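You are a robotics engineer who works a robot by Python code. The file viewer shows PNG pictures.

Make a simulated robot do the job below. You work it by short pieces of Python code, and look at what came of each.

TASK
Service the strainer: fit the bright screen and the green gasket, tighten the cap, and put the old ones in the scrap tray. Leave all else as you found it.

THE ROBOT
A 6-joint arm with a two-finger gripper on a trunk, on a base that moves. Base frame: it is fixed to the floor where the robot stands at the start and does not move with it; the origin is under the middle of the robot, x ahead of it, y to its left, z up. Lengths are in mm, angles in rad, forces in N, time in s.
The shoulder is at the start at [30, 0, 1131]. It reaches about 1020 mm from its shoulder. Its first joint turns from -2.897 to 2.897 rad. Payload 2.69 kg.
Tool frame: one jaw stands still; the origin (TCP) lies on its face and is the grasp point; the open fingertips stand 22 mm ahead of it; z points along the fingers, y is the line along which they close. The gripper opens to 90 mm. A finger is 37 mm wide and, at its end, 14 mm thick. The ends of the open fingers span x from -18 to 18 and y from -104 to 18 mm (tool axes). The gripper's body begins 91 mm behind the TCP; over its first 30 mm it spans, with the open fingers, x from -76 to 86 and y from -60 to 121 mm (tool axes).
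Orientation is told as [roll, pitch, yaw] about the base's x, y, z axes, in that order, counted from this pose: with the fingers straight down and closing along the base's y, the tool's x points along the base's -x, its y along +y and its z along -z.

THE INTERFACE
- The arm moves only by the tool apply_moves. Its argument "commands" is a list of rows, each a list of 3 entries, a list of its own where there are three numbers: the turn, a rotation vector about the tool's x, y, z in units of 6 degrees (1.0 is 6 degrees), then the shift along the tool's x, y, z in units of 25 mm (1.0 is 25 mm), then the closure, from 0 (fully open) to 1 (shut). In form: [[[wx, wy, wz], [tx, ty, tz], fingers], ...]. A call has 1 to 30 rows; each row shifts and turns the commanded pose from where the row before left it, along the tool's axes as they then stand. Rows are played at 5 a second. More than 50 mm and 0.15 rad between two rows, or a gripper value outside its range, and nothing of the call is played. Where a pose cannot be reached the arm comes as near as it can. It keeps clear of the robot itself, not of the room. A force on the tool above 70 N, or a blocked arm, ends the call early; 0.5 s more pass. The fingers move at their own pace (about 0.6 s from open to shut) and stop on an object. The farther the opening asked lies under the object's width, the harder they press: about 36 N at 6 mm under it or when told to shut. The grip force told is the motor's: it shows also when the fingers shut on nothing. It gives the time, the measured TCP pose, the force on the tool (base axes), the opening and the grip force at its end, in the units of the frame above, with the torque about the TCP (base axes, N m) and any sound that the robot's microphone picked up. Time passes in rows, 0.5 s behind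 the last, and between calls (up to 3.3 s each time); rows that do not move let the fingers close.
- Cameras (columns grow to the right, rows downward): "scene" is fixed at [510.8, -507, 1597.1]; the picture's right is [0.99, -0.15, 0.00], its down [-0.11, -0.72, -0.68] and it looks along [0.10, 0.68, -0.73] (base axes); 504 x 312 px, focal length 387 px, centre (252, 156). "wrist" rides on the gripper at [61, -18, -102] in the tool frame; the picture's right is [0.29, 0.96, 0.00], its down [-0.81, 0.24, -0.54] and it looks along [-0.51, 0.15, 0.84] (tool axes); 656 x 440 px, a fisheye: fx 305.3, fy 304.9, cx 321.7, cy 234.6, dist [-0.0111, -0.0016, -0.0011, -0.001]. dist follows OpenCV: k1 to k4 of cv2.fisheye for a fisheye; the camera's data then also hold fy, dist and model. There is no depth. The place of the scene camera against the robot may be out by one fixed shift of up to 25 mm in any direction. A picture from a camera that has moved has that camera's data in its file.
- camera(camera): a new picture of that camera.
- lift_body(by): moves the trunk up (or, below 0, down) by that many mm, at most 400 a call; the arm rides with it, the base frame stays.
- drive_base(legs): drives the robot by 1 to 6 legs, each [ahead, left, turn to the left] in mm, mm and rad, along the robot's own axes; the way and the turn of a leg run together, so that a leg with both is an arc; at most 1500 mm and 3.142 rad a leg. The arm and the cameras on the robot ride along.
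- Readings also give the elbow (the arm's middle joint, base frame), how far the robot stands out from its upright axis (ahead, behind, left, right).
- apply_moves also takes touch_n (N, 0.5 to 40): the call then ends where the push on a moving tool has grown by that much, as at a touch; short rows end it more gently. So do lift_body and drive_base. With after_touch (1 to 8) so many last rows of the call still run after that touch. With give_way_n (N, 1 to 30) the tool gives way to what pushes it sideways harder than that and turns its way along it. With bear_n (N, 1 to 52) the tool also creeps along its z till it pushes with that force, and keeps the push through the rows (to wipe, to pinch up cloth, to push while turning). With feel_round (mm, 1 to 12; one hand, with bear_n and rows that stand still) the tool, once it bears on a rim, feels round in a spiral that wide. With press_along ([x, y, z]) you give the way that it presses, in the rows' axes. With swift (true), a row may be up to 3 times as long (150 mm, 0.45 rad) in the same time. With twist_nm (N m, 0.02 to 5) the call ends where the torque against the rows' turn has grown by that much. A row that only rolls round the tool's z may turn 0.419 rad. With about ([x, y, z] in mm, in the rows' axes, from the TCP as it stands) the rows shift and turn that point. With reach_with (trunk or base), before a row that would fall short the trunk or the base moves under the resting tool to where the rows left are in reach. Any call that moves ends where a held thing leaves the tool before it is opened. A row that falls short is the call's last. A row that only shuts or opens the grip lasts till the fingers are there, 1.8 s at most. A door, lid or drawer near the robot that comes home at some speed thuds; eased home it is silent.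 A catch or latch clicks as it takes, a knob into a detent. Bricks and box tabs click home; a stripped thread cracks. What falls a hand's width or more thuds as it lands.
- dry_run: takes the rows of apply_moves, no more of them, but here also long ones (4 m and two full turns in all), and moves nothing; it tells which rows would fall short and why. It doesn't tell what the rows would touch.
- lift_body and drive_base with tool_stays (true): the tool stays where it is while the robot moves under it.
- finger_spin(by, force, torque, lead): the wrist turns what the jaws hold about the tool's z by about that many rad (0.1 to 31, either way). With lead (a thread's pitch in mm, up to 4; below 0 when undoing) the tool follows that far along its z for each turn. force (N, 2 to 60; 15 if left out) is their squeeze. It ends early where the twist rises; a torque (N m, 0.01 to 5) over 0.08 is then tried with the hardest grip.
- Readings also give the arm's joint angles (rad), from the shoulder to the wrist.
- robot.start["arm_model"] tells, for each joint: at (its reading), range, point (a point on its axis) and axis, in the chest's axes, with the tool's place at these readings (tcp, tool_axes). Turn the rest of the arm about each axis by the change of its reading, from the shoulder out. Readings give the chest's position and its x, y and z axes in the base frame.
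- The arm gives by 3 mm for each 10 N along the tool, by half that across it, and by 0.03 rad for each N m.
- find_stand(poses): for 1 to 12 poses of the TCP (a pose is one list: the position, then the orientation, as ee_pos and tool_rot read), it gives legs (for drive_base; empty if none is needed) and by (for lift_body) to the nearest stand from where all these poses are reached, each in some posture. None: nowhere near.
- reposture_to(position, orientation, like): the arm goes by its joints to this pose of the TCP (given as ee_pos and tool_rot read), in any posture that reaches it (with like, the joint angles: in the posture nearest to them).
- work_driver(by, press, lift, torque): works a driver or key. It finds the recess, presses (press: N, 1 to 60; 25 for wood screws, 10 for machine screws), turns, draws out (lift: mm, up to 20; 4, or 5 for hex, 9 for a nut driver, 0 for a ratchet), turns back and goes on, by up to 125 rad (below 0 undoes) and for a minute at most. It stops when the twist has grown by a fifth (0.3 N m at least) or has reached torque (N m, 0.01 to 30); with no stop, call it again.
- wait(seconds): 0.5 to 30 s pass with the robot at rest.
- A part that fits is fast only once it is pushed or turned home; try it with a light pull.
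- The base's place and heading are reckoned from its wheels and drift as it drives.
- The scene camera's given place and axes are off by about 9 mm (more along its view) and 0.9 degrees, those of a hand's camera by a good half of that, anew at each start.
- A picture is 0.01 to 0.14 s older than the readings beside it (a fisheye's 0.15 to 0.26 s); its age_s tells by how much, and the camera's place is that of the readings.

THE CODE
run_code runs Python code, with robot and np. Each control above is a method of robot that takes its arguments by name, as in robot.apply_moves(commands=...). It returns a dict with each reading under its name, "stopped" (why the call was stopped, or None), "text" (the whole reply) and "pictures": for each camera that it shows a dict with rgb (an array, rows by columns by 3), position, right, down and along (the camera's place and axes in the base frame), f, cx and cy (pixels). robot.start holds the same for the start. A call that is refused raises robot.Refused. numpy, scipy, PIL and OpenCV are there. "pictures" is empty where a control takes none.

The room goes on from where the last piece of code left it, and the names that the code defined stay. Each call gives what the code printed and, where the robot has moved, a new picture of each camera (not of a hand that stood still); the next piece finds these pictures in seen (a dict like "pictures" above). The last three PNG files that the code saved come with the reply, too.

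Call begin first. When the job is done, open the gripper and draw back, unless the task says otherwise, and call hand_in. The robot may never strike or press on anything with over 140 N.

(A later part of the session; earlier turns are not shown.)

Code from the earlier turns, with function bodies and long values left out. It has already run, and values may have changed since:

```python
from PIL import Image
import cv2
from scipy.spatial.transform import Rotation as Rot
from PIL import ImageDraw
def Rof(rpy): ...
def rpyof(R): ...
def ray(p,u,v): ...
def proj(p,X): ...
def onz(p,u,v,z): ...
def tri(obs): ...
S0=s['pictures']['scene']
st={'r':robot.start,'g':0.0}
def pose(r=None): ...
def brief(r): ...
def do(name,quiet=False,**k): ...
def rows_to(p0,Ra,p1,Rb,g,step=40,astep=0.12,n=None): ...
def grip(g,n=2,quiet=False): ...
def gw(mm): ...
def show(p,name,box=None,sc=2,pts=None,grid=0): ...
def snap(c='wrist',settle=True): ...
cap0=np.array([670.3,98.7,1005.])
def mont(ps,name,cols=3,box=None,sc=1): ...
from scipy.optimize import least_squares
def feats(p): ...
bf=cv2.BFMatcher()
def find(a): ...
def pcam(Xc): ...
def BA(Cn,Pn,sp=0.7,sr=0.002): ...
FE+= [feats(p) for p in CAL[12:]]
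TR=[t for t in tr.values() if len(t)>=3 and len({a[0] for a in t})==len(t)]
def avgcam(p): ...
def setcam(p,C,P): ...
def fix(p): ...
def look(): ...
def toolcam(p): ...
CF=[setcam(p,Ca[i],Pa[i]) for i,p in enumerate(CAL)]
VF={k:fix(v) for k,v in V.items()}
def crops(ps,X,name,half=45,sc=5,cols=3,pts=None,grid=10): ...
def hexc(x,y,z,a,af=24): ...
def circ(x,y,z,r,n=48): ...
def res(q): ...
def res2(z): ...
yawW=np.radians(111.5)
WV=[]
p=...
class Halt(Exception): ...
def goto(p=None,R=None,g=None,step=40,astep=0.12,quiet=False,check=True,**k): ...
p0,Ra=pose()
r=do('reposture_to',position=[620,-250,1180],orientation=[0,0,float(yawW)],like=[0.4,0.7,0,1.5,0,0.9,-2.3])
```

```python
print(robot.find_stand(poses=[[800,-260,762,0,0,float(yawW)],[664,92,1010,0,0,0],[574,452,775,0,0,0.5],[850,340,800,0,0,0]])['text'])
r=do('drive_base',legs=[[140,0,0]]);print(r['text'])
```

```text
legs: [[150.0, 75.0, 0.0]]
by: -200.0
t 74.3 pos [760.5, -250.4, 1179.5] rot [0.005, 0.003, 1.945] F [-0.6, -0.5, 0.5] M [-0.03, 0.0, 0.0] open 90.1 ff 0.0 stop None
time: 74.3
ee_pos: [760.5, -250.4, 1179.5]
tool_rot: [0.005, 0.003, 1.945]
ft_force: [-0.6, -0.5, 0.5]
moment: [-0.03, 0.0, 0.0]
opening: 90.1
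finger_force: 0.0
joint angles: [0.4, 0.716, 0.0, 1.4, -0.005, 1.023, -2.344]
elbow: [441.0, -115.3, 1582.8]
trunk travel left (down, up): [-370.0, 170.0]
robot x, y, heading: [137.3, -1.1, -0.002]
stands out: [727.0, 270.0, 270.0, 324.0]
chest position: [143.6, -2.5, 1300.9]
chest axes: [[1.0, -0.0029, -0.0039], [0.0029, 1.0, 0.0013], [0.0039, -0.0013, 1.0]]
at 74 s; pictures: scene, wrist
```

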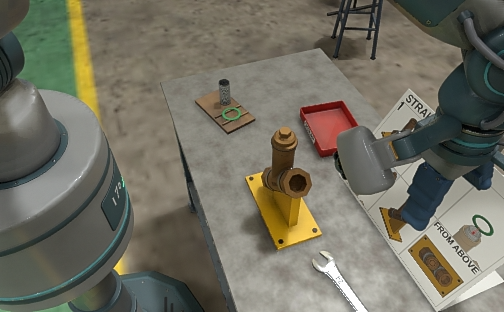

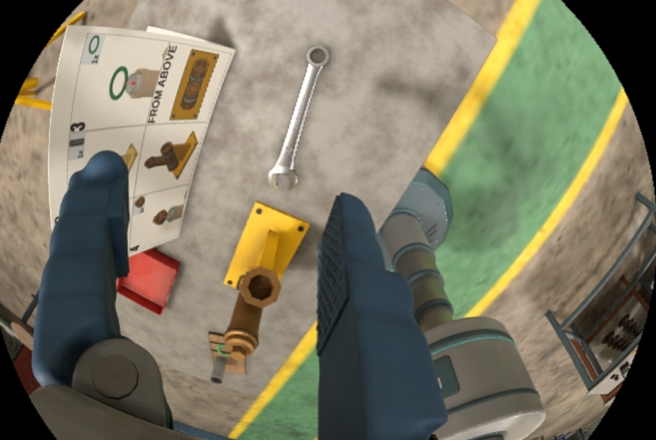

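```python
MAPX=[];MAPD=[];MAPI=[]
for t in TR:
    X,e=tri([(CF[a[0]],*FE[a[0]][0][a[1]]) for a in t])
    ee_=[np.linalg.norm(proj(CF[a[0]],X)[0]-FE[a[0]][0][a[1]]) for a in t]
    Ps=np.array([CF[a[0]]['position'] for a in t])
    if max(ee_)<0.8 and np.ptp(Ps,axis=0).max()>70:
        for a in t: MAPD.append(FE[a[0]][1][a[1]]);MAPI.append(len(MAPX))
        MAPX.append(X)
MAPX=np.array(MAPX);MAPD=np.array(MAPD);MAPI=np.array(MAPI);print(len(MAPX))
def matchmap(p,gate=10):
    uv,d,sz=feats(p);o={}
    for ms in bf.knnMatch(d,MAPD,k=8):
        m=ms[0];j=MAPI[m.trainIdx];oth=[q for q in ms if MAPI[q.trainIdx]!=j]
        if oth and m.distance>0.78*oth[0].distance: continue
        if np.linalg.norm(proj(p,MAPX[j])[0]-uv[m.queryIdx])<gate:o[j]=uv[m.queryIdx]
    return MAPX[list(o)],np.array(list(o.values()))
def drift(ps):
    M=[matchmap(p) for p in ps]
    def res(q):
        Rz=Rot.from_rotvec(q[3:]/1000).as_matrix()
        return np.concatenate([(proj(p,(X-cap0)@Rz.T+cap0+q[:3])-uv).ravel() for p,(X,uv) in zip(ps,M) if len(X)]+[q[3:]/10])
    s_=least_squares(res,np.zeros(6),loss='cauchy',f_scale=0.5)
    print('n',[len(m[0]) for m in M],'drift at cap',s_.x,'res',np.median(np.abs(s_.fun)));return s_.x
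do('lift_body',by=-120)
WV=[look()]
for P in ([790,-200,930],[775,-150,840],[800,-250,840]):
    r=goto(P,[0,0,yawW]); WV.append(look())
print(r['joint angles'],r['trunk travel left (down, up)'])
for p in WV: drift([p])
drift(WV)
for i,p in enumerate(WV[1:]): show(p,'abc'[i]+'.png',sc=2,grid=20)
```

```text
943
t 76.4 pos [758.0, -252.0, 1060.9] rot [0.003, 0.003, 1.945] F [0.0, -0.5, -0.6] M [0.02, 0.01, 0.01] open 90.1 ff 0.1 stop None
t 78.2 pos [789.8, -199.4, 930.5] rot [0.005, 0.003, 1.945] F [-1.0, 0.0, 0.3] M [0.03, -0.02, -0.02] open 90.1 ff 0.0 stop None
    joints allow a turn about the tool's z of: [5.236, -0.698]
t 79.8 pos [775.1, -149.5, 840.5] rot [0.002, -0.005, 1.941] F [-0.1, -0.1, 0.2] M [-0.01, 0.0, -0.03] open 90.1 ff 0.0 stop None
    joints allow a turn about the tool's z of: [5.061, -0.698]
t 81.5 pos [799.7, -251.4, 838.7] rot [0.0, 0.001, 1.946] F [0.0, 0.2, -1.0] M [0.01, 0.02, 0.02] open 90.1 ff 0.2 stop None
    joints allow a turn about the tool's z of: [5.236, -0.698]
[0.377, 1.122, 0.0, 1.241, 0.0, 0.771, -2.325] [-250.0, 290.0]
n [104] drift at cap [-2.22 -2.86 -0.75 -1.75 -3.87  1.92] res 0.2992238256701967
n [23] drift at cap [-2.57 -4.12 -0.77 -0.58 -2.4   2.8 ] res 0.4101524943444588
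n [12] drift at cap [-2.05 -1.97  0.01 -1.71 -2.67  5.55] res 0.26852627108894467
n [3] drift at cap [-5.71 -7.22  4.02  0.87  0.28 -1.02] res 0.09022447844333215
n [104, 23, 12, 3] drift at cap [-2.48 -4.03  0.06  1.29 -2.31  3.88] res 0.3979378599357233
at 82 s; pictures: scene, wrist, a.png, b.png, c.png
```

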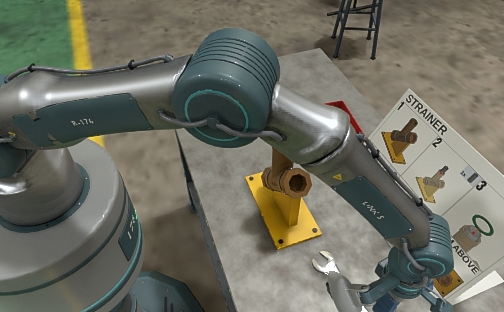

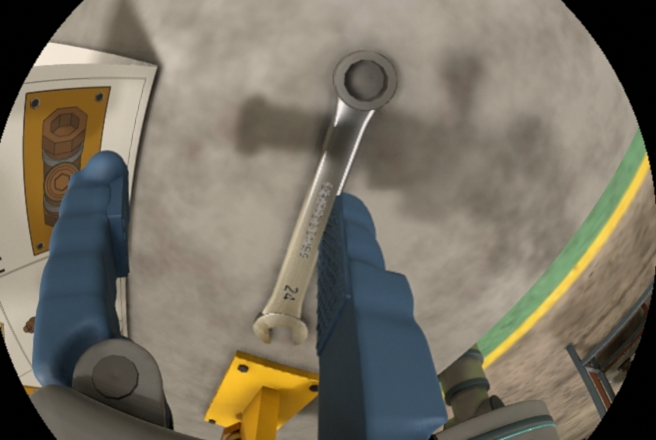

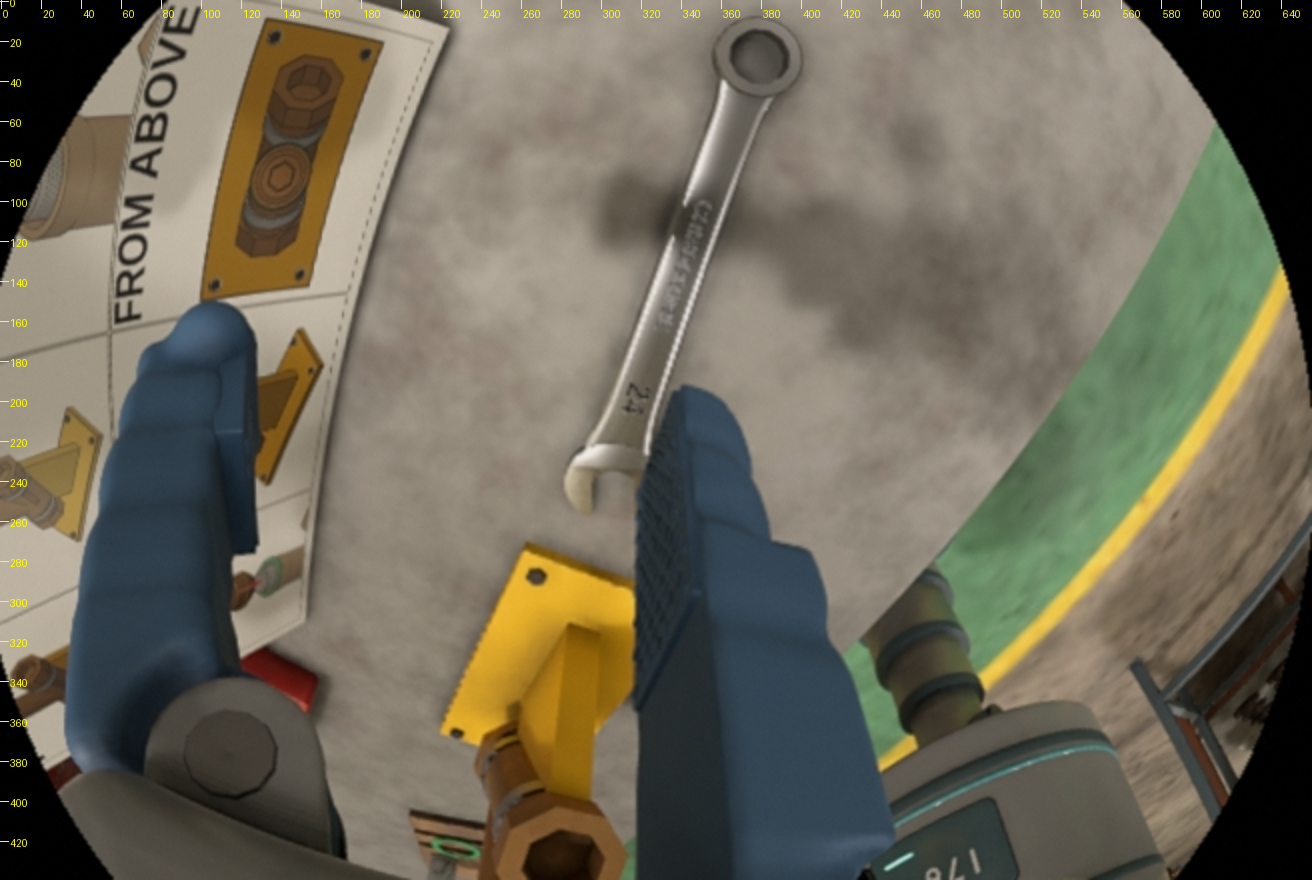

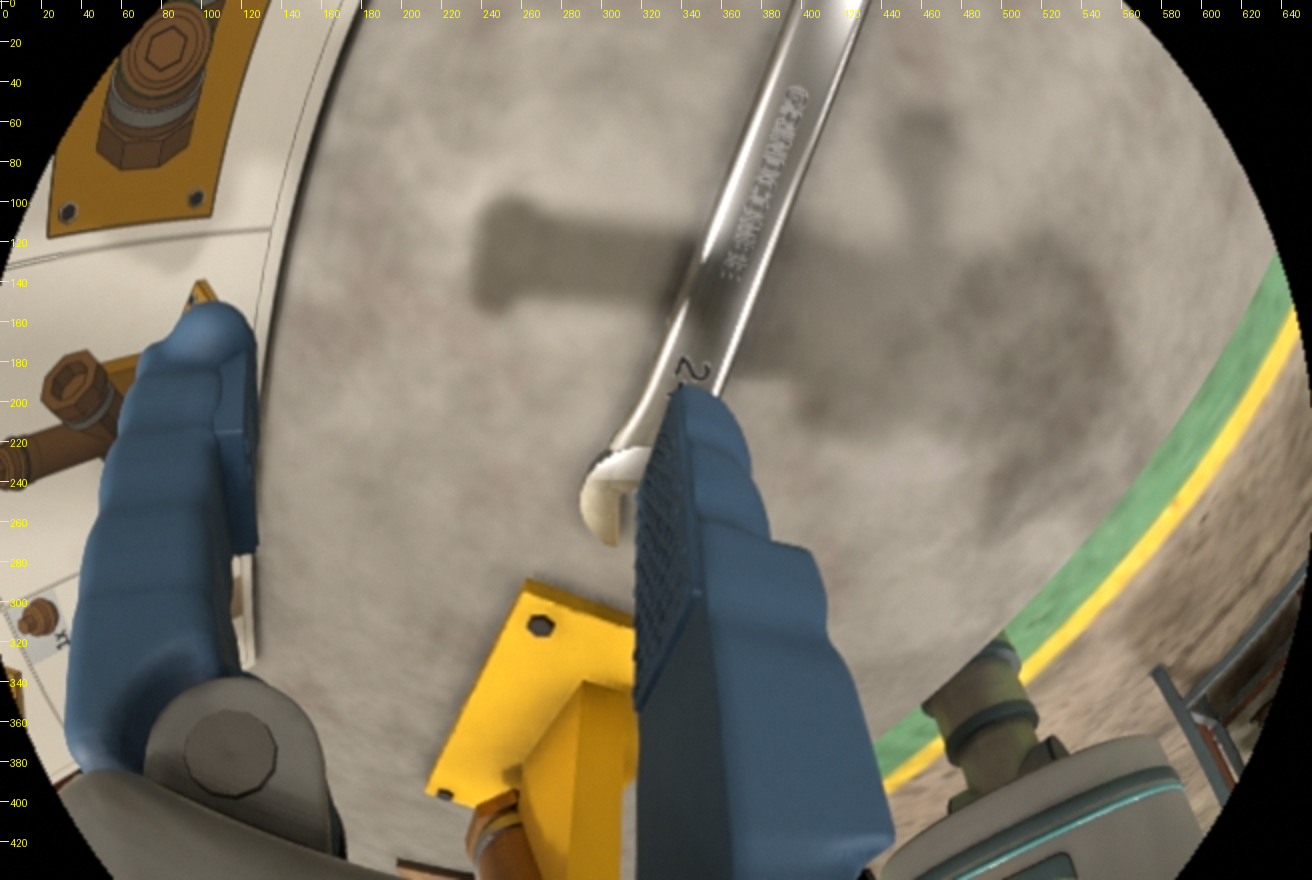

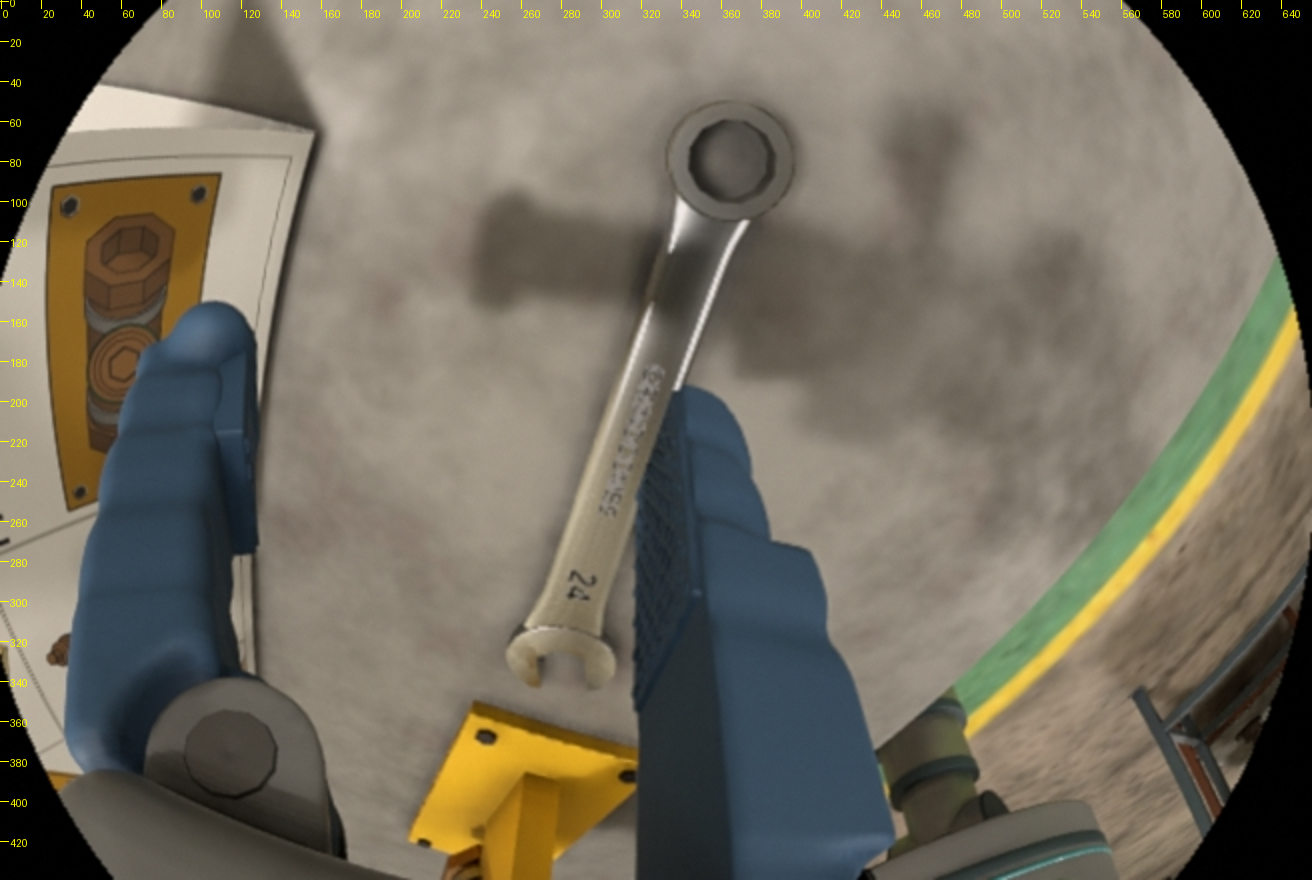

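```python
def ortho(p,c,z,size=(80,80),sc=8,ang=0,grid=10,pts=None):
    # image right = direction ang, image up = ang+90deg
    W,H=int(size[0]*sc),int(size[1]*sc)
    a=(np.arange(W)+.5)/sc-size[0]/2;b=size[1]/2-(np.arange(H)+.5)/sc
    A,B=np.meshgrid(a,b);e1=np.array([np.cos(ang),np.sin(ang)]);e2=np.array([-np.sin(ang),np.cos(ang)])
    X=np.stack([c[0]+A*e1[0]+B*e2[0],c[1]+A*e1[1]+B*e2[1],np.full(A.shape,z)],-1).reshape(-1,3)
    uv=proj(p,X).reshape(H,W,2).astype(np.float32)
    im=Image.fromarray(cv2.remap(p['rgb'],uv[...,0],uv[...,1],cv2.INTER_CUBIC))
    d=ImageDraw.Draw(im)
    if grid:
        for g in range(-int(size[0]/2//grid)*grid,int(size[0]/2)+1,grid):
            x=(g+size[0]/2)*sc;d.text((x+2,2),str(g),fill=(255,255,0))
            for h in range(-int(size[1]/2//grid)*grid,int(size[1]/2)+1,grid):
                y=(size[1]/2-h)*sc;col=(255,0,0) if g==0 or h==0 else (0,255,255)
                d.line([(x-2,y),(x+2,y)],fill=col);d.line([(x,y-2),(x,y+2)],fill=col)
                if g==0:d.text((2,y-10),str(h),fill=(255,255,0))
    if pts is not None:
        for q in pts:
            v=np.array(q[:2])-c[:2];x=(v@e1+size[0]/2)*sc;y=(size[1]/2-v@e2)*sc
            d.ellipse([x-1.2,y-1.2,x+1.2,y+1.2],fill=(255,0,255))
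    return im
def tile(ims,name,cols=2):
    w=max(i.width for i in ims);h=max(i.height for i in ims)
    M=Image.new('RGB',(w*cols,h*(-(-len(ims)//cols))))
    for i,m in enumerate(ims):M.paste(m,((i%cols)*w,(i//cols)*h))
    M.save(name)
goto([720,-110,830],[0,0,yawW]);WV.append(look())
goto([745,-200,830],[0,0,yawW]);WV.append(look())
wc=np.array([774.,-207.])
tile([ortho(WV[i],wc,748,(310,70),5,yawW) for i in (1,3,4,5)],'a.png',1)
tile([ortho(WV[i],np.array([730,-94.]),750,(80,80),8,yawW) for i in (4,5)],'b.png',2)
```

```text
t 83.4 pos [720.3, -107.1, 831.5] rot [0.0, 0.006, 1.945] F [-0.3, -0.5, -0.4] M [0.01, -0.01, 0.02] open 90.1 ff 0.1 stop None
    joints allow a turn about the tool's z of: [5.061, -0.873]
t 85.0 pos [743.9, -198.4, 830.3] rot [0.0, -0.003, 1.947] F [0.2, -1.2, 0.9] M [0.01, -0.01, 0.0] open 90.1 ff 0.2 stop None
    joints allow a turn about the tool's z of: [5.236, -0.698]
at 86 s; pictures: scene, wrist, a.png, b.png
```

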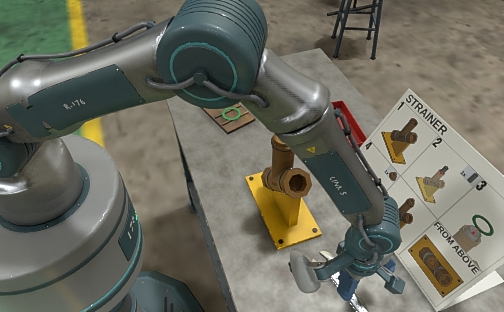

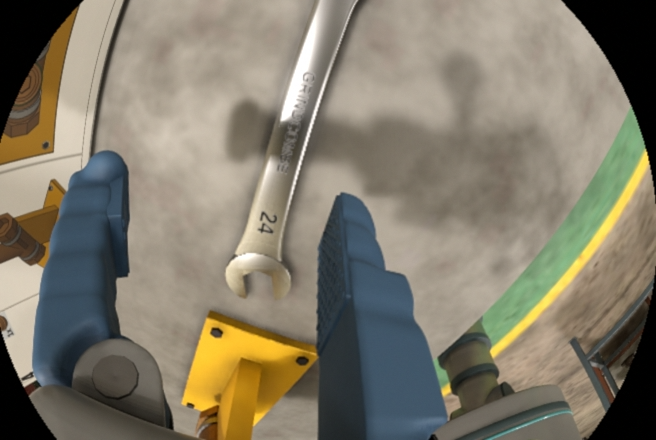

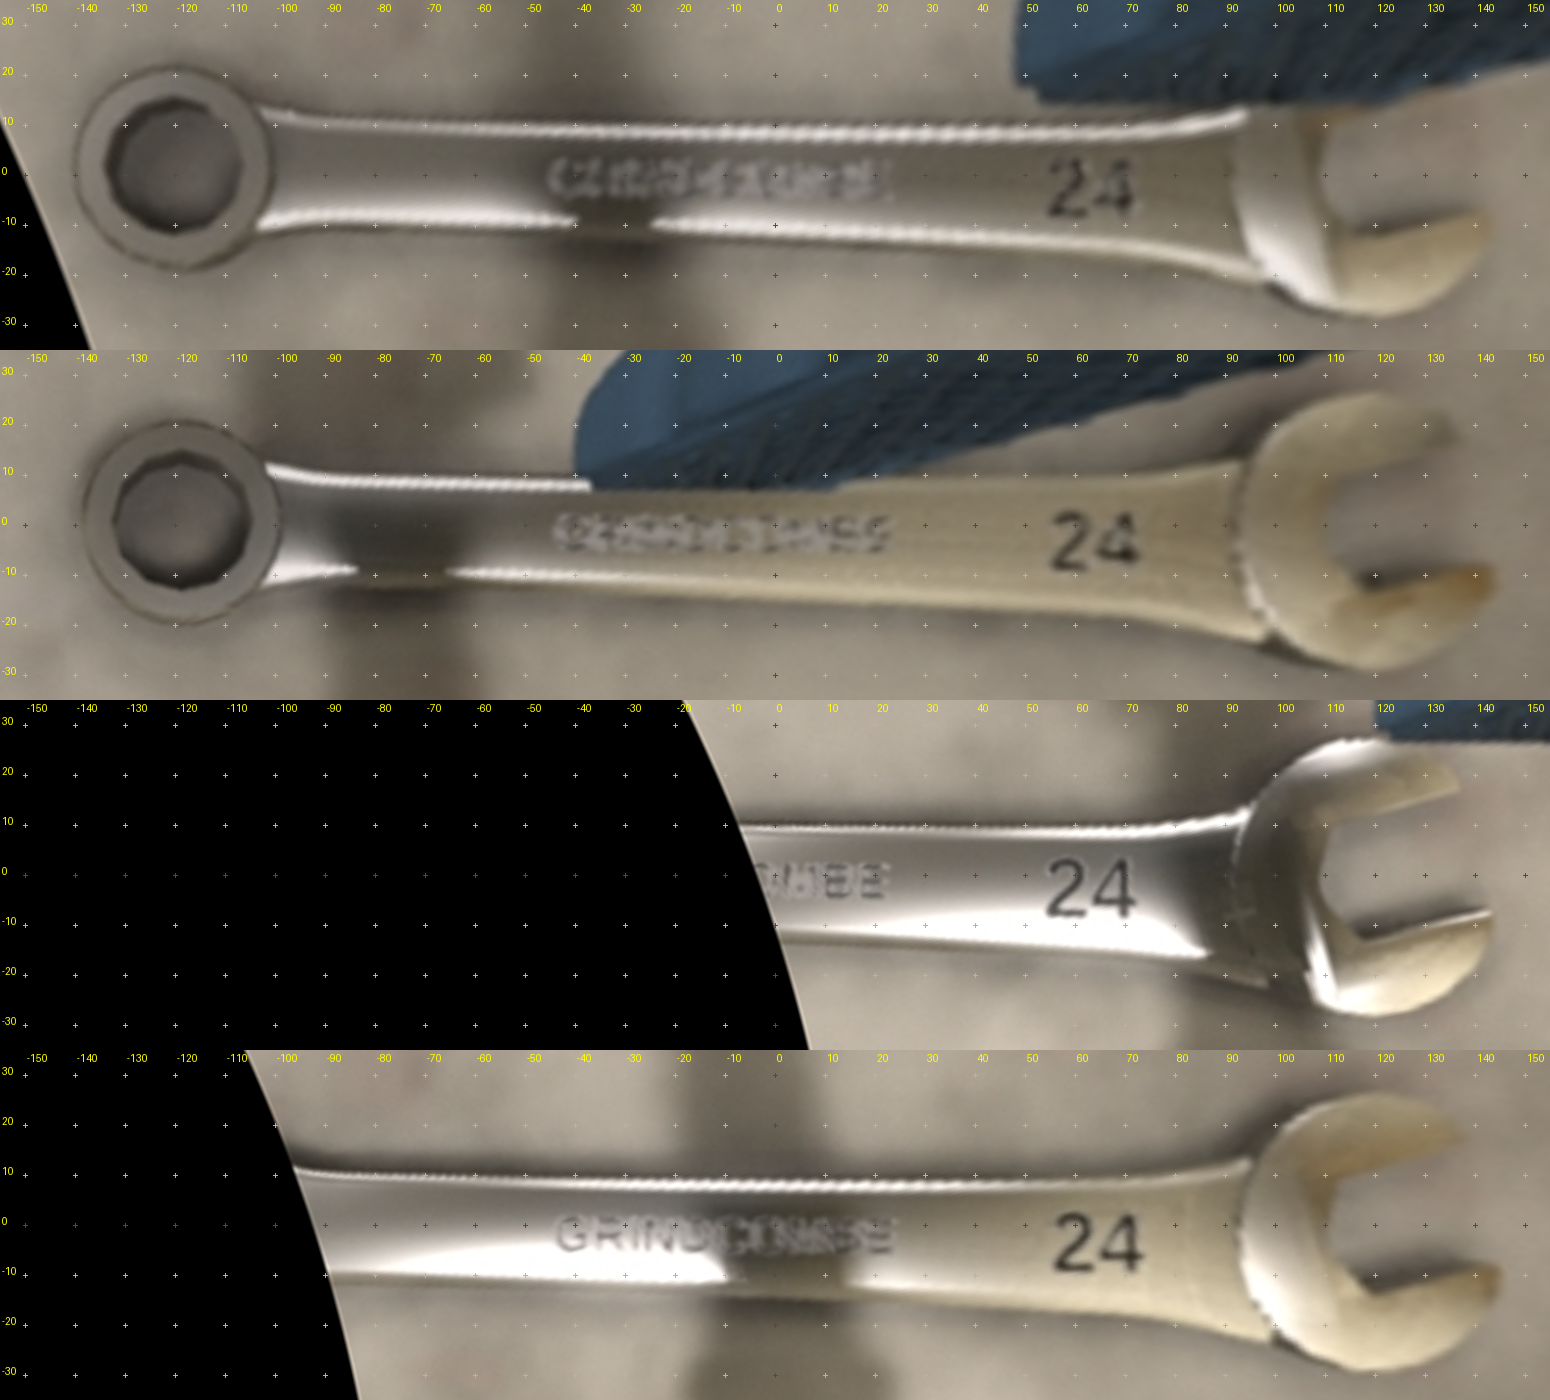

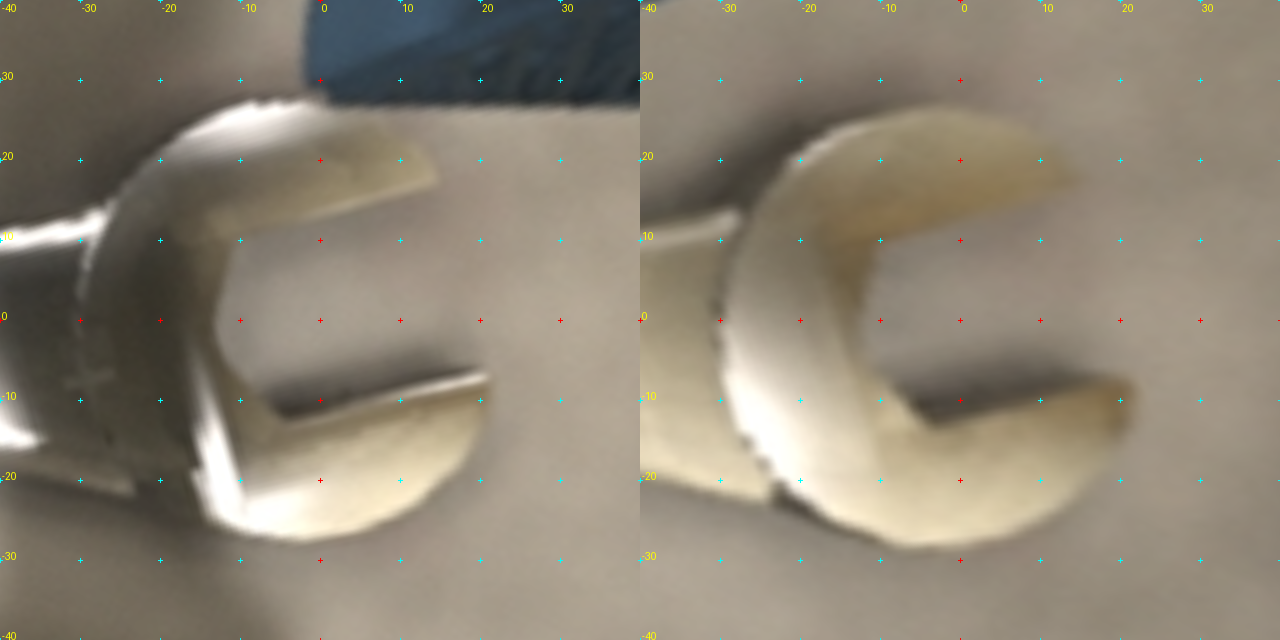

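```python
goto([745,-200,900],[0,0,yawW],quiet=True)
G=[]
for w in (60,40,22,0):
    grip(gw(w),4);G.append(look())
pts=np.array([[x,y,z] for x in(-18,18) for y in (0,) for z in (-10,0,10,22)],float)
ims=[]
for p,w in zip(G,(60,40,22,0)):
    q=toolcam(p);show(q,'a.png',(100,110,460,440),2,proj(q,np.vstack([pts,pts-[0,w,0]])),20);ims.append(Image.open('a.png').copy())
tile(ims,'a.png',2)
grip(gw(50),3)
```

```text
t 87.6 pos [743.0, -203.0, 898.4] rot [-0.002, -0.001, 1.951] F [-0.1, -0.4, -0.3] M [-0.01, 0.0, 0.01] open 60.0 ff 0.1 stop None
    mean force: [-0.2, 0.03, 0.24] | joints allow a turn about the tool's z of: [5.236, -0.698]
t 89.3 pos [743.9, -203.0, 898.9] rot [0.0, -0.002, 1.951] F [-0.6, -0.1, -0.4] M [0.0, 0.0, -0.02] open 39.8 ff 0.0 stop None
    mean force: [0.0, 0.28, 0.24] | joints allow a turn about the tool's z of: [5.236, -0.698]
t 91.2 pos [744.1, -202.8, 898.4] rot [0.0, -0.002, 1.951] F [0.1, -0.1, -0.4] M [0.01, -0.04, 0.0] open 21.7 ff 0.0 stop None
    mean force: [0.27, 0.04, 0.04] | joints allow a turn about the tool's z of: [5.236, -0.698]
t 92.9 pos [743.4, -203.3, 898.4] rot [0.001, -0.004, 1.952] F [0.5, -0.6, 0.2] M [-0.02, -0.02, 0.02] open 0.0 ff 27.3 stop None
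    mean force: [0.1, -0.26, 0.16] | joints allow a turn about the tool's z of: [5.236, -0.698]
t 94.7 pos [743.1, -203.6, 899.9] rot [-0.003, -0.005, 1.95] F [-0.4, -0.7, -0.1] M [0.03, -0.02, 0.01] open 50.2 ff 0.0 stop None
    mean force: [0.14, 0.09, 0.26] | joints allow a turn about the tool's z of: [5.236, -0.698]
at 95 s; pictures: scene, wrist, a.png
```

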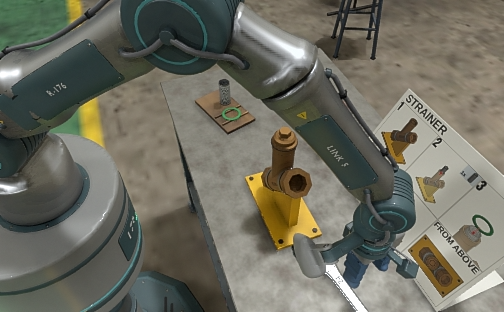

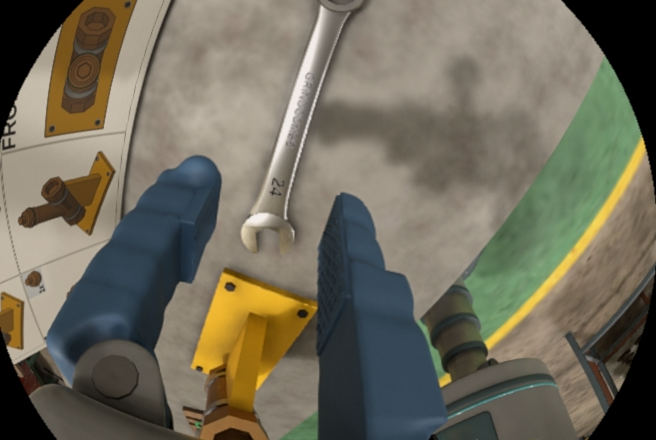

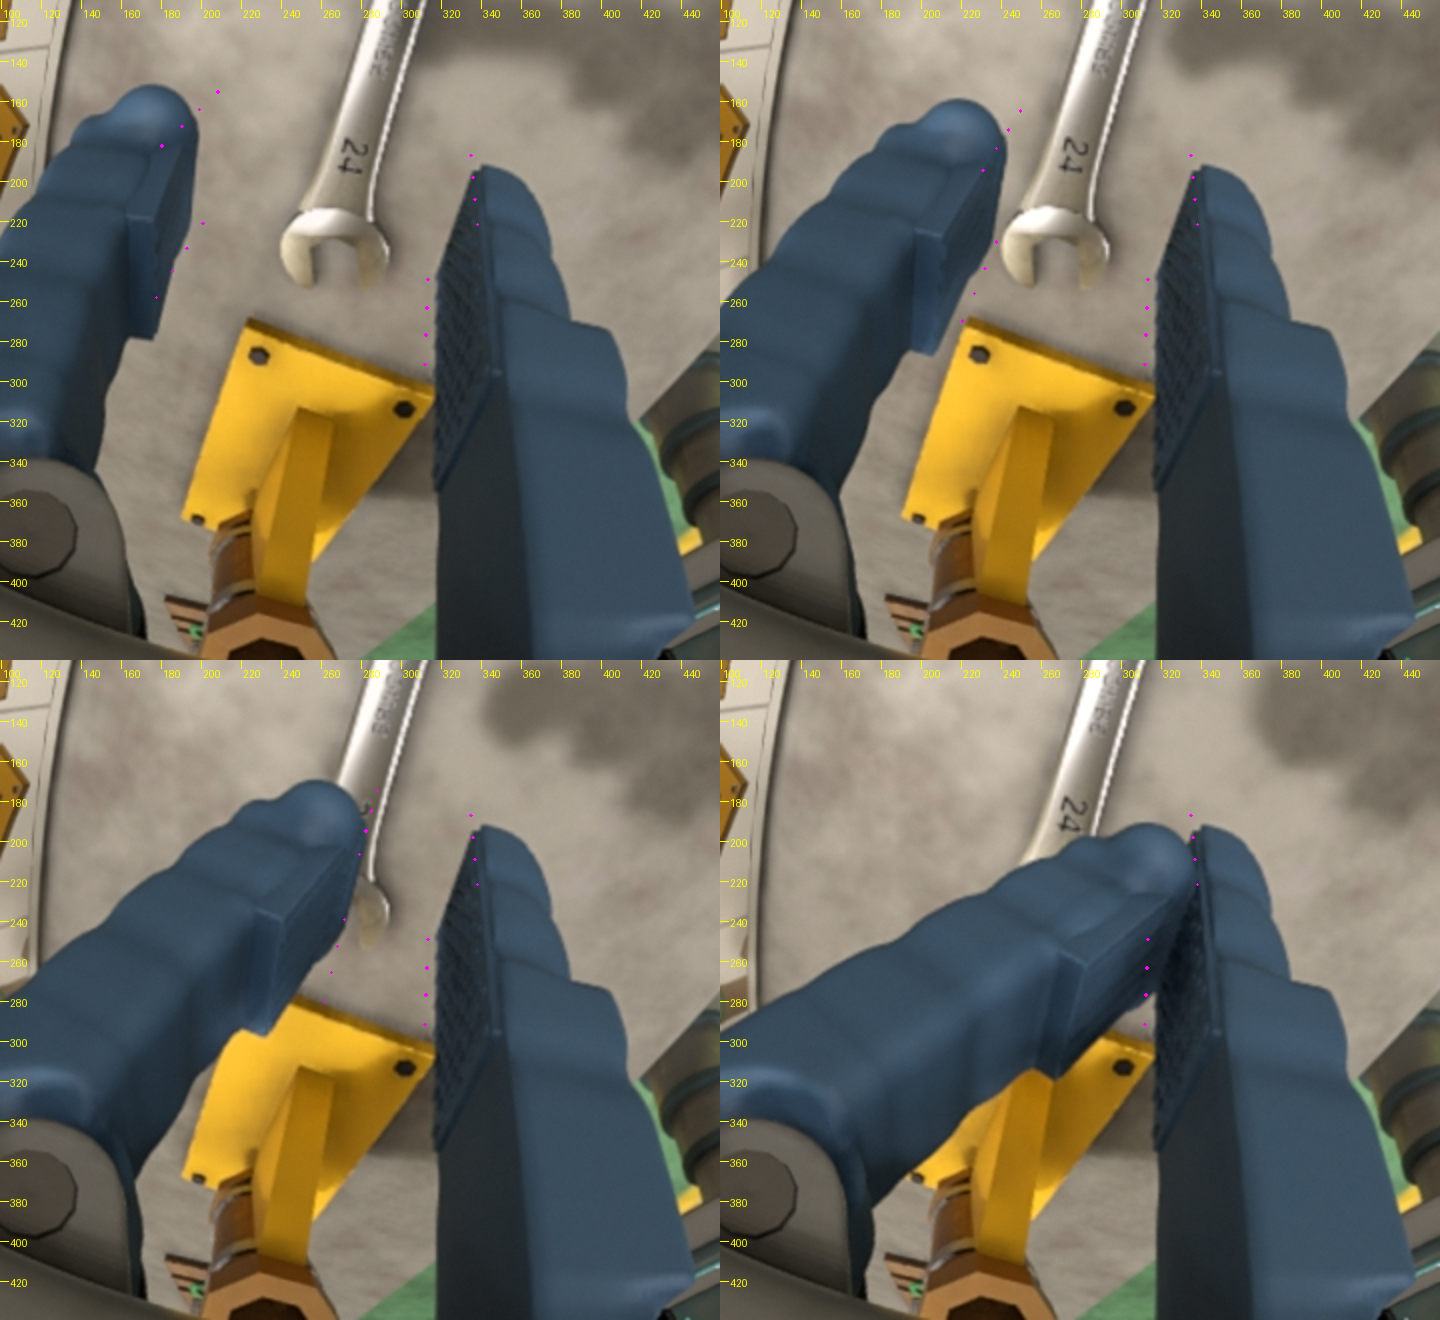

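```python
goto([650,-220,1150],[0,0,1.45],quiet=True)
Rs=np.stack([-S0['along'],-S0['right'],S0['down']],1);Rs=Rot.from_matrix(Rs).as_matrix()
Ps=S0['position']+370*S0['along']+30*S0['down']
p0,Ra=pose()
print(robot.dry_run(commands=rows_to(p0,Ra,Ps,Rs,st['g'],n=10))['text'])
r=goto(Ps,Rs);print(r['joint angles'])
GS=[];GW=[]
for w in (90,60,40,22):
    grip(gw(w),4,quiet=True);GS.append(snap('scene'));GW.append(look())
ims=[]
for p in GS:
    show(p,'a.png',(200,70,400,240),4,None,20);ims.append(Image.open('a.png').copy())
tile(ims,'a.png',2)
```

```text
every row is in reach
t 99.2 pos [547.6, -276.9, 1304.7] rot [0.0, 0.818, 1.418] F [0.4, -0.8, -0.4] M [0.0, -0.03, -0.02] open 50.2 ff 0.0 stop None
    joints allow a turn about the tool's z of: [4.189, -1.571]
[0.255, 0.04, 0.0, 1.948, -0.885, 1.216, -1.321]
at 109 s; pictures: scene, wrist, a.png
```

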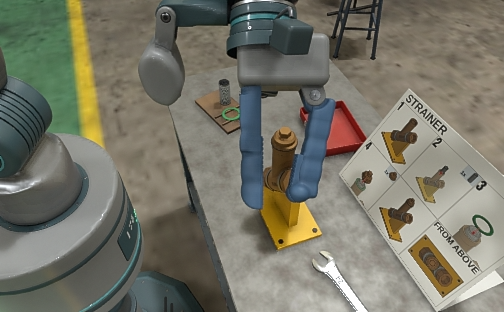

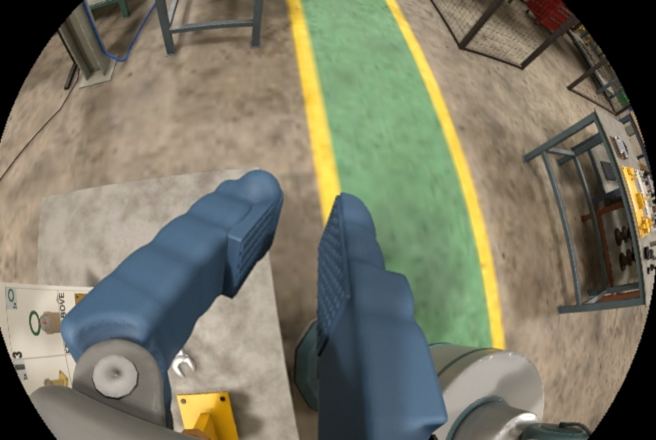

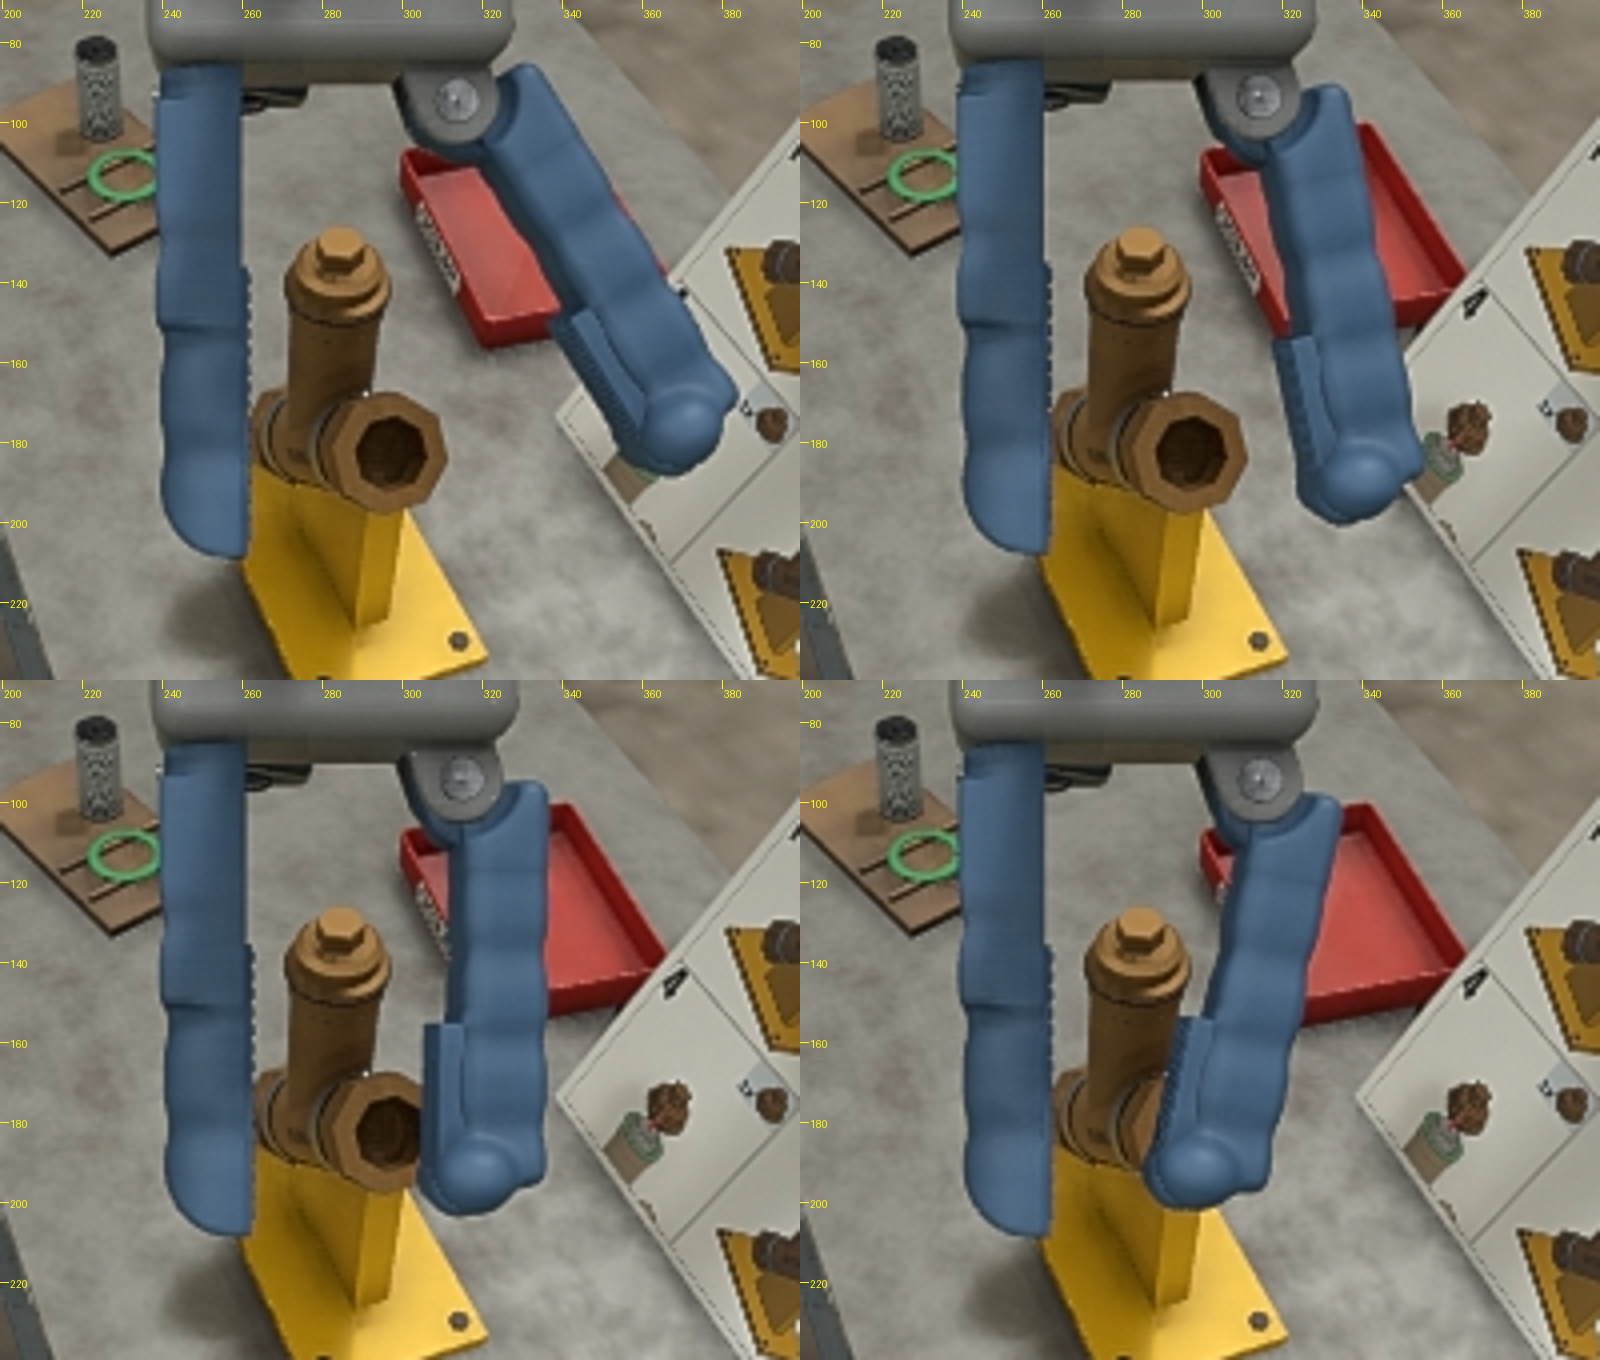

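```python
def Rt(yaw,tilt=0,pitch=0):
    return Rof([0,0,yaw])@Rot.from_rotvec([-np.radians(tilt),0,0]).as_matrix()@Rot.from_rotvec([0,np.radians(pitch),0]).as_matrix()
def mpose(n=3):
    P=[];Q=[];F=[]
    for i in range(n):
        r=do('wait',quiet=True,seconds=0.5);a,b=pose(r);P.append(a);Q.append(b);F.append(r['ft_force'])
    return np.mean(P,0),Rot.from_matrix(Q).mean().as_matrix(),np.mean(F,0)
goto([650,-220,1100],Rt(yawW),quiet=True)
goto([660,-240,800],Rt(yawW))
TT=[]
for w,tilt in ((22,0),(22,8),(22,16),(22,26)):
    R=Rt(yawW,tilt);goto([660,-240,785],R,g=gw(w),quiet=True)
    r=goto([660,-240,750],R,step=2,touch_n=3,quiet=True)
    p,Rm,F=mpose();TT.append((w,tilt,p,Rm,F));print(w,tilt,r['stopped'],p,Rm[2],F,r['opening'])
    goto(p+[0,0,15],R,quiet=True)
print(r['text'])
```

```text
t 113.2 pos [659.9, -239.0, 800.4] rot [0.003, 0.0, 1.945] F [-0.1, 0.2, 0.7] M [-0.02, 0.01, -0.01] open 21.9 ff 0.1 stop None
    joints allow a turn about the tool's z of: [5.411, -0.524]
22 0 stopped in row 13: the force on the tool changed by as much as was asked; the commanded pose now lies on the row's line, as far along as the tool got [ 659.9  -240.03  762.6 ] [ 0. -0. -1.] [ 0.33 -1.8   1.37] 21.9
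22 8 stopped in row 14: the force on the tool changed by as much as was asked; the commanded pose now lies on the row's line, as far along as the tool got [ 660.77 -240.87  762.4 ] [-0.    0.14 -0.99] [0.27 1.63 1.63] 21.9
22 16 stopped in row 14: the force on the tool changed by as much as was asked; the commanded pose now lies on the row's line, as far along as the tool got [ 659.   -240.27  763.23] [ 0.    0.27 -0.96] [ 0.33 -0.33  0.33] 21.9
22 26 stopped in row 12: the force on the tool changed by as much as was asked; the commanded pose now lies on the row's line, as far along as the tool got [ 660.77 -239.03  767.4 ] [-0.    0.43 -0.9 ] [-0.33 -1.1   1.33] 22.2
time: 135.8
ee_pos: [660.6, -239.3, 767.5]
tool_rot: [0.449, -0.003, 1.947]
ft_force: [0.2, 0.2, 0.7]
moment: [-0.01, -0.01, 0.02]
opening: 22.2
finger_force: 0.0
joint angles: [0.33, 1.208, 0.0, 1.4, -0.361, 0.916, -2.004]
elbow: [543.1, -131.0, 1288.9]
joints allow a turn about the tool's z of: [4.887, -0.873]
trunk travel left (down, up): [-249.0, 291.0]
robot x, y, heading: [137.2, -1.1, -0.002]
stands out: [670.0, 270.0, 270.0, 295.0]
chest position: [143.9, -1.3, 1179.7]
chest axes: [[1.0, -0.003, -0.0038], [0.003, 1.0, 0.0012], [0.0038, -0.0012, 1.0]]
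stopped in row 12: the force on the tool changed by as much as was asked; the commanded pose now lies on the row's line, as far along as the tool got
at 138 s; pictures: scene, wrist
```

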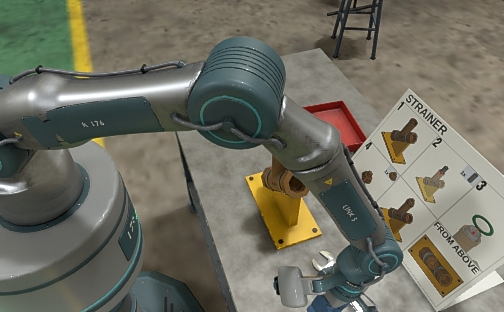

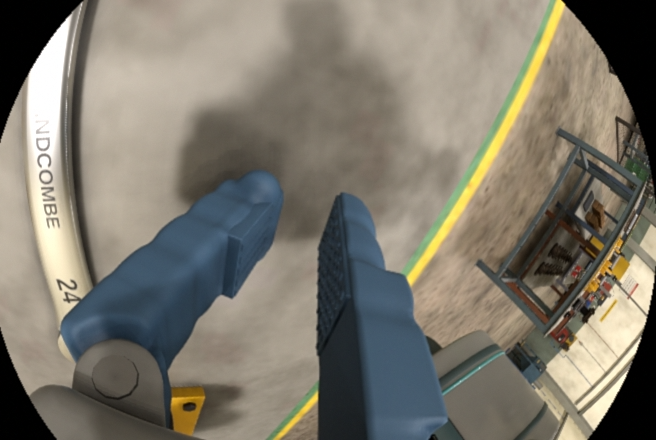

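```python
ZT=740.6
def e12(a): return np.array([np.cos(a),np.sin(a),0]),np.array([-np.sin(a),np.cos(a),0])
e1,e2=e12(yawW)
yawG=np.radians(110.7);RG=Rt(yawG,13)
edge=np.r_[wc,0]+e1*(-55)+e2*10.4
PG=edge+e2*(-2.8)+[0,0,ZT+21.6]
goto([660,-240,810],RG,g=gw(30),quiet=True)
goto(PG+e2*3+[0,0,45],RG,quiet=True)
goto(PG+e2*3+[0,0,18],RG)
p=look();show(p,'a.png',sc=2,grid=20)
print(p['pt']-PG, (p['pt']-PG)@e2)
```

```text
t 141.0 pos [786.4, -260.7, 778.6] rot [0.225, -0.008, 1.935] F [0.2, 0.5, 0.9] M [-0.02, -0.01, 0.0] open 30.1 ff 0.0 stop None
    joints allow a turn about the tool's z of: [5.061, -0.698]
[-1.34  0.09 16.61] 1.2198233805513838
at 142 s; pictures: scene, wrist, a.png
```

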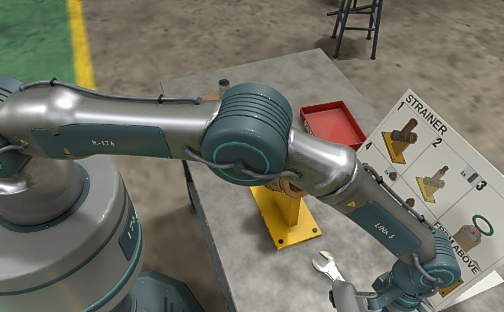

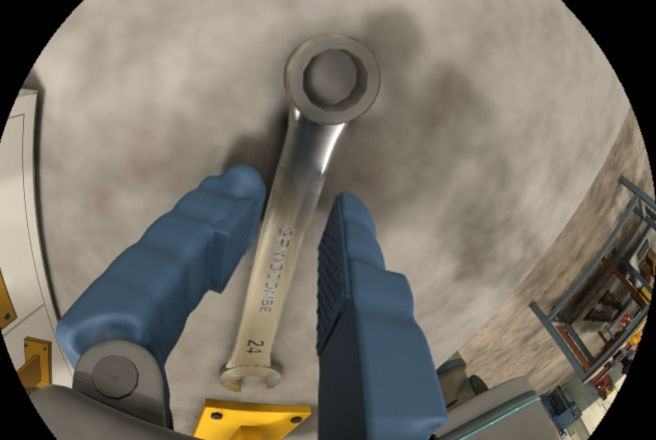

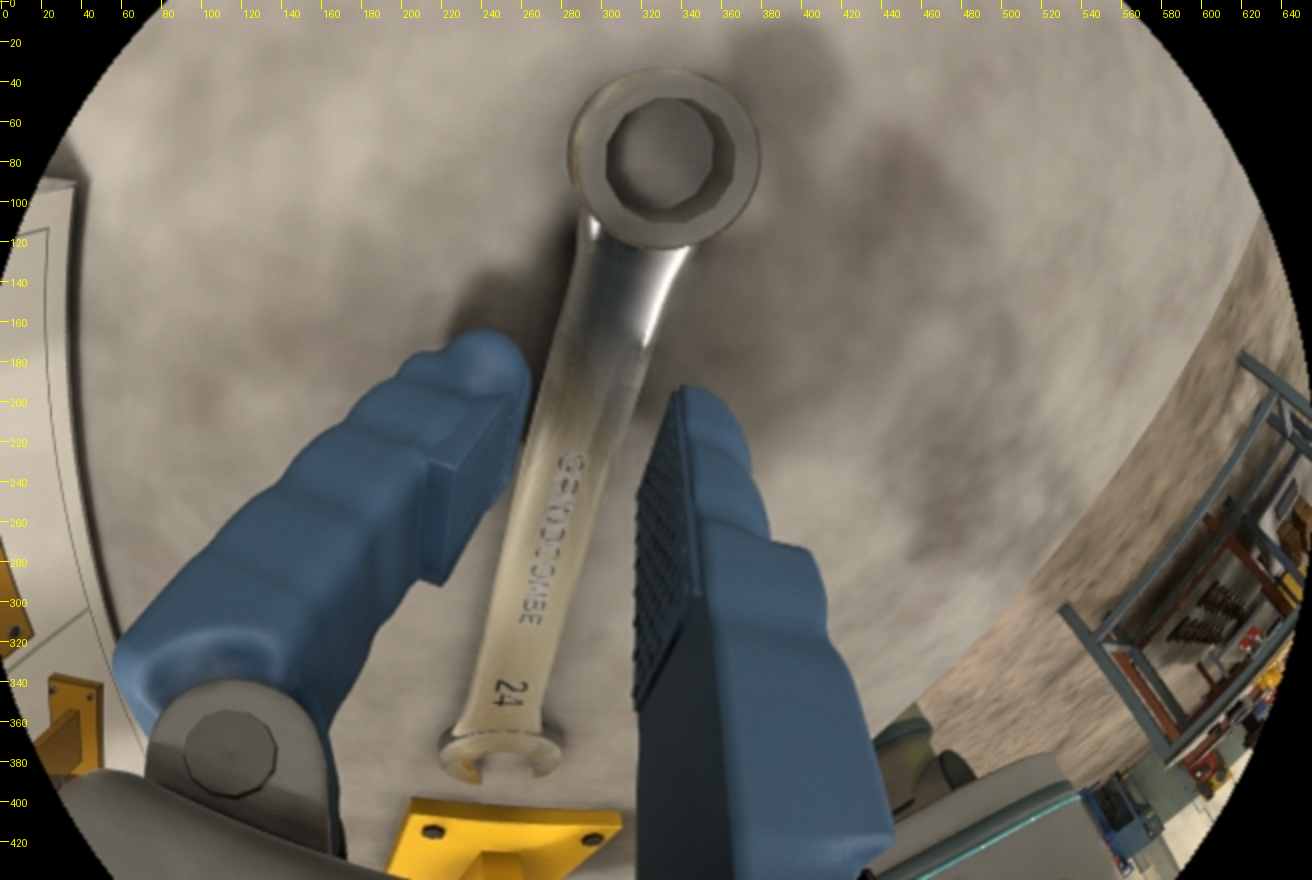

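```python
for i in range(4):
    r=do('wait',quiet=True,seconds=0.5);print(r['ee_pos'],r['tool_rot'],r['ft_force'])
for i in range(3):
    r=grip(st['g'],1,quiet=True);print('row',r['ee_pos'],r['tool_rot'],r['ft_force'])
def rel(d=(0,0,0),rv=(0,0,0),n=None,g=None,step=2,quiet=False,**k):
    # shift d and turn rv (base axes), relative to the commanded pose
    p0,Ra=pose()
    if g is None:g=st['g']
    st['g']=g
    rows=rows_to(p0,Ra,p0+np.array(d,float),Rot.from_rotvec(rv).as_matrix()@Ra,g,step,0.1,n)
    return do('apply_moves',quiet=quiet,commands=rows,**k)
def refine(p,R,n=3,quiet=False):
    a,b,F=mpose(n)
    rel(np.array(p)-a,Rot.from_matrix(R@b.T).as_rotvec(),n=2,quiet=True)
    a,b,F=mpose(n)
    if not quiet:print('err',a-p,np.degrees(Rot.from_matrix(b@R.T).as_rotvec()),'F',F)
    return a,b,F
refine(PG+e2*2.5+[0,0,15],RG)
r=rel([0,0,-16],step=1.5,touch_n=2.5)
p=look();print(p['pt']-PG, (p['pt']-PG)@e2)
```

```text
[786.4, -260.8, 778.5] [0.223, -0.008, 1.935] [-0.1, -0.2, -0.7]
[786.4, -260.8, 778.5] [0.223, -0.008, 1.935] [-0.8, 0.4, 0.5]
[786.4, -260.8, 778.5] [0.223, -0.008, 1.935] [-0.3, -0.5, -0.7]
[786.4, -260.8, 778.5] [0.223, -0.008, 1.935] [0.1, -0.4, 0.4]
row [786.4, -260.8, 778.5] [0.223, -0.008, 1.935] [-0.3, 0.2, 0.7]
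row [786.4, -260.8, 778.5] [0.223, -0.008, 1.935] [-1.8, -0.8, 1.0]
row [786.4, -260.8, 778.5] [0.223, -0.008, 1.935] [0.1, 0.6, 0.7]
err [-0.46 -1.33  1.87] [0.06 0.15 0.05] F [-0.13 -0.07 -0.2 ]
t 151.2 pos [783.8, -262.1, 765.1] rot [0.228, -0.001, 1.936] F [0.7, 0.1, 0.1] M [-0.03, -0.04, 0.01] open 30.1 ff 1.1 stop stopped in row 11: the force on the tool changed by as much as was asked; the commanded pose now lies on the row's line, as far along as the tool got
    joints allow a turn about the tool's z of: [5.061, -0.698] | stopped in row 11: the force on the tool changed by as much as was asked; the commanded pose now lies on the row's line, as far along as the tool got
[-3.51 -1.67  2.54] 3.879779339877928
at 152 s; pictures: scene, wrist
```

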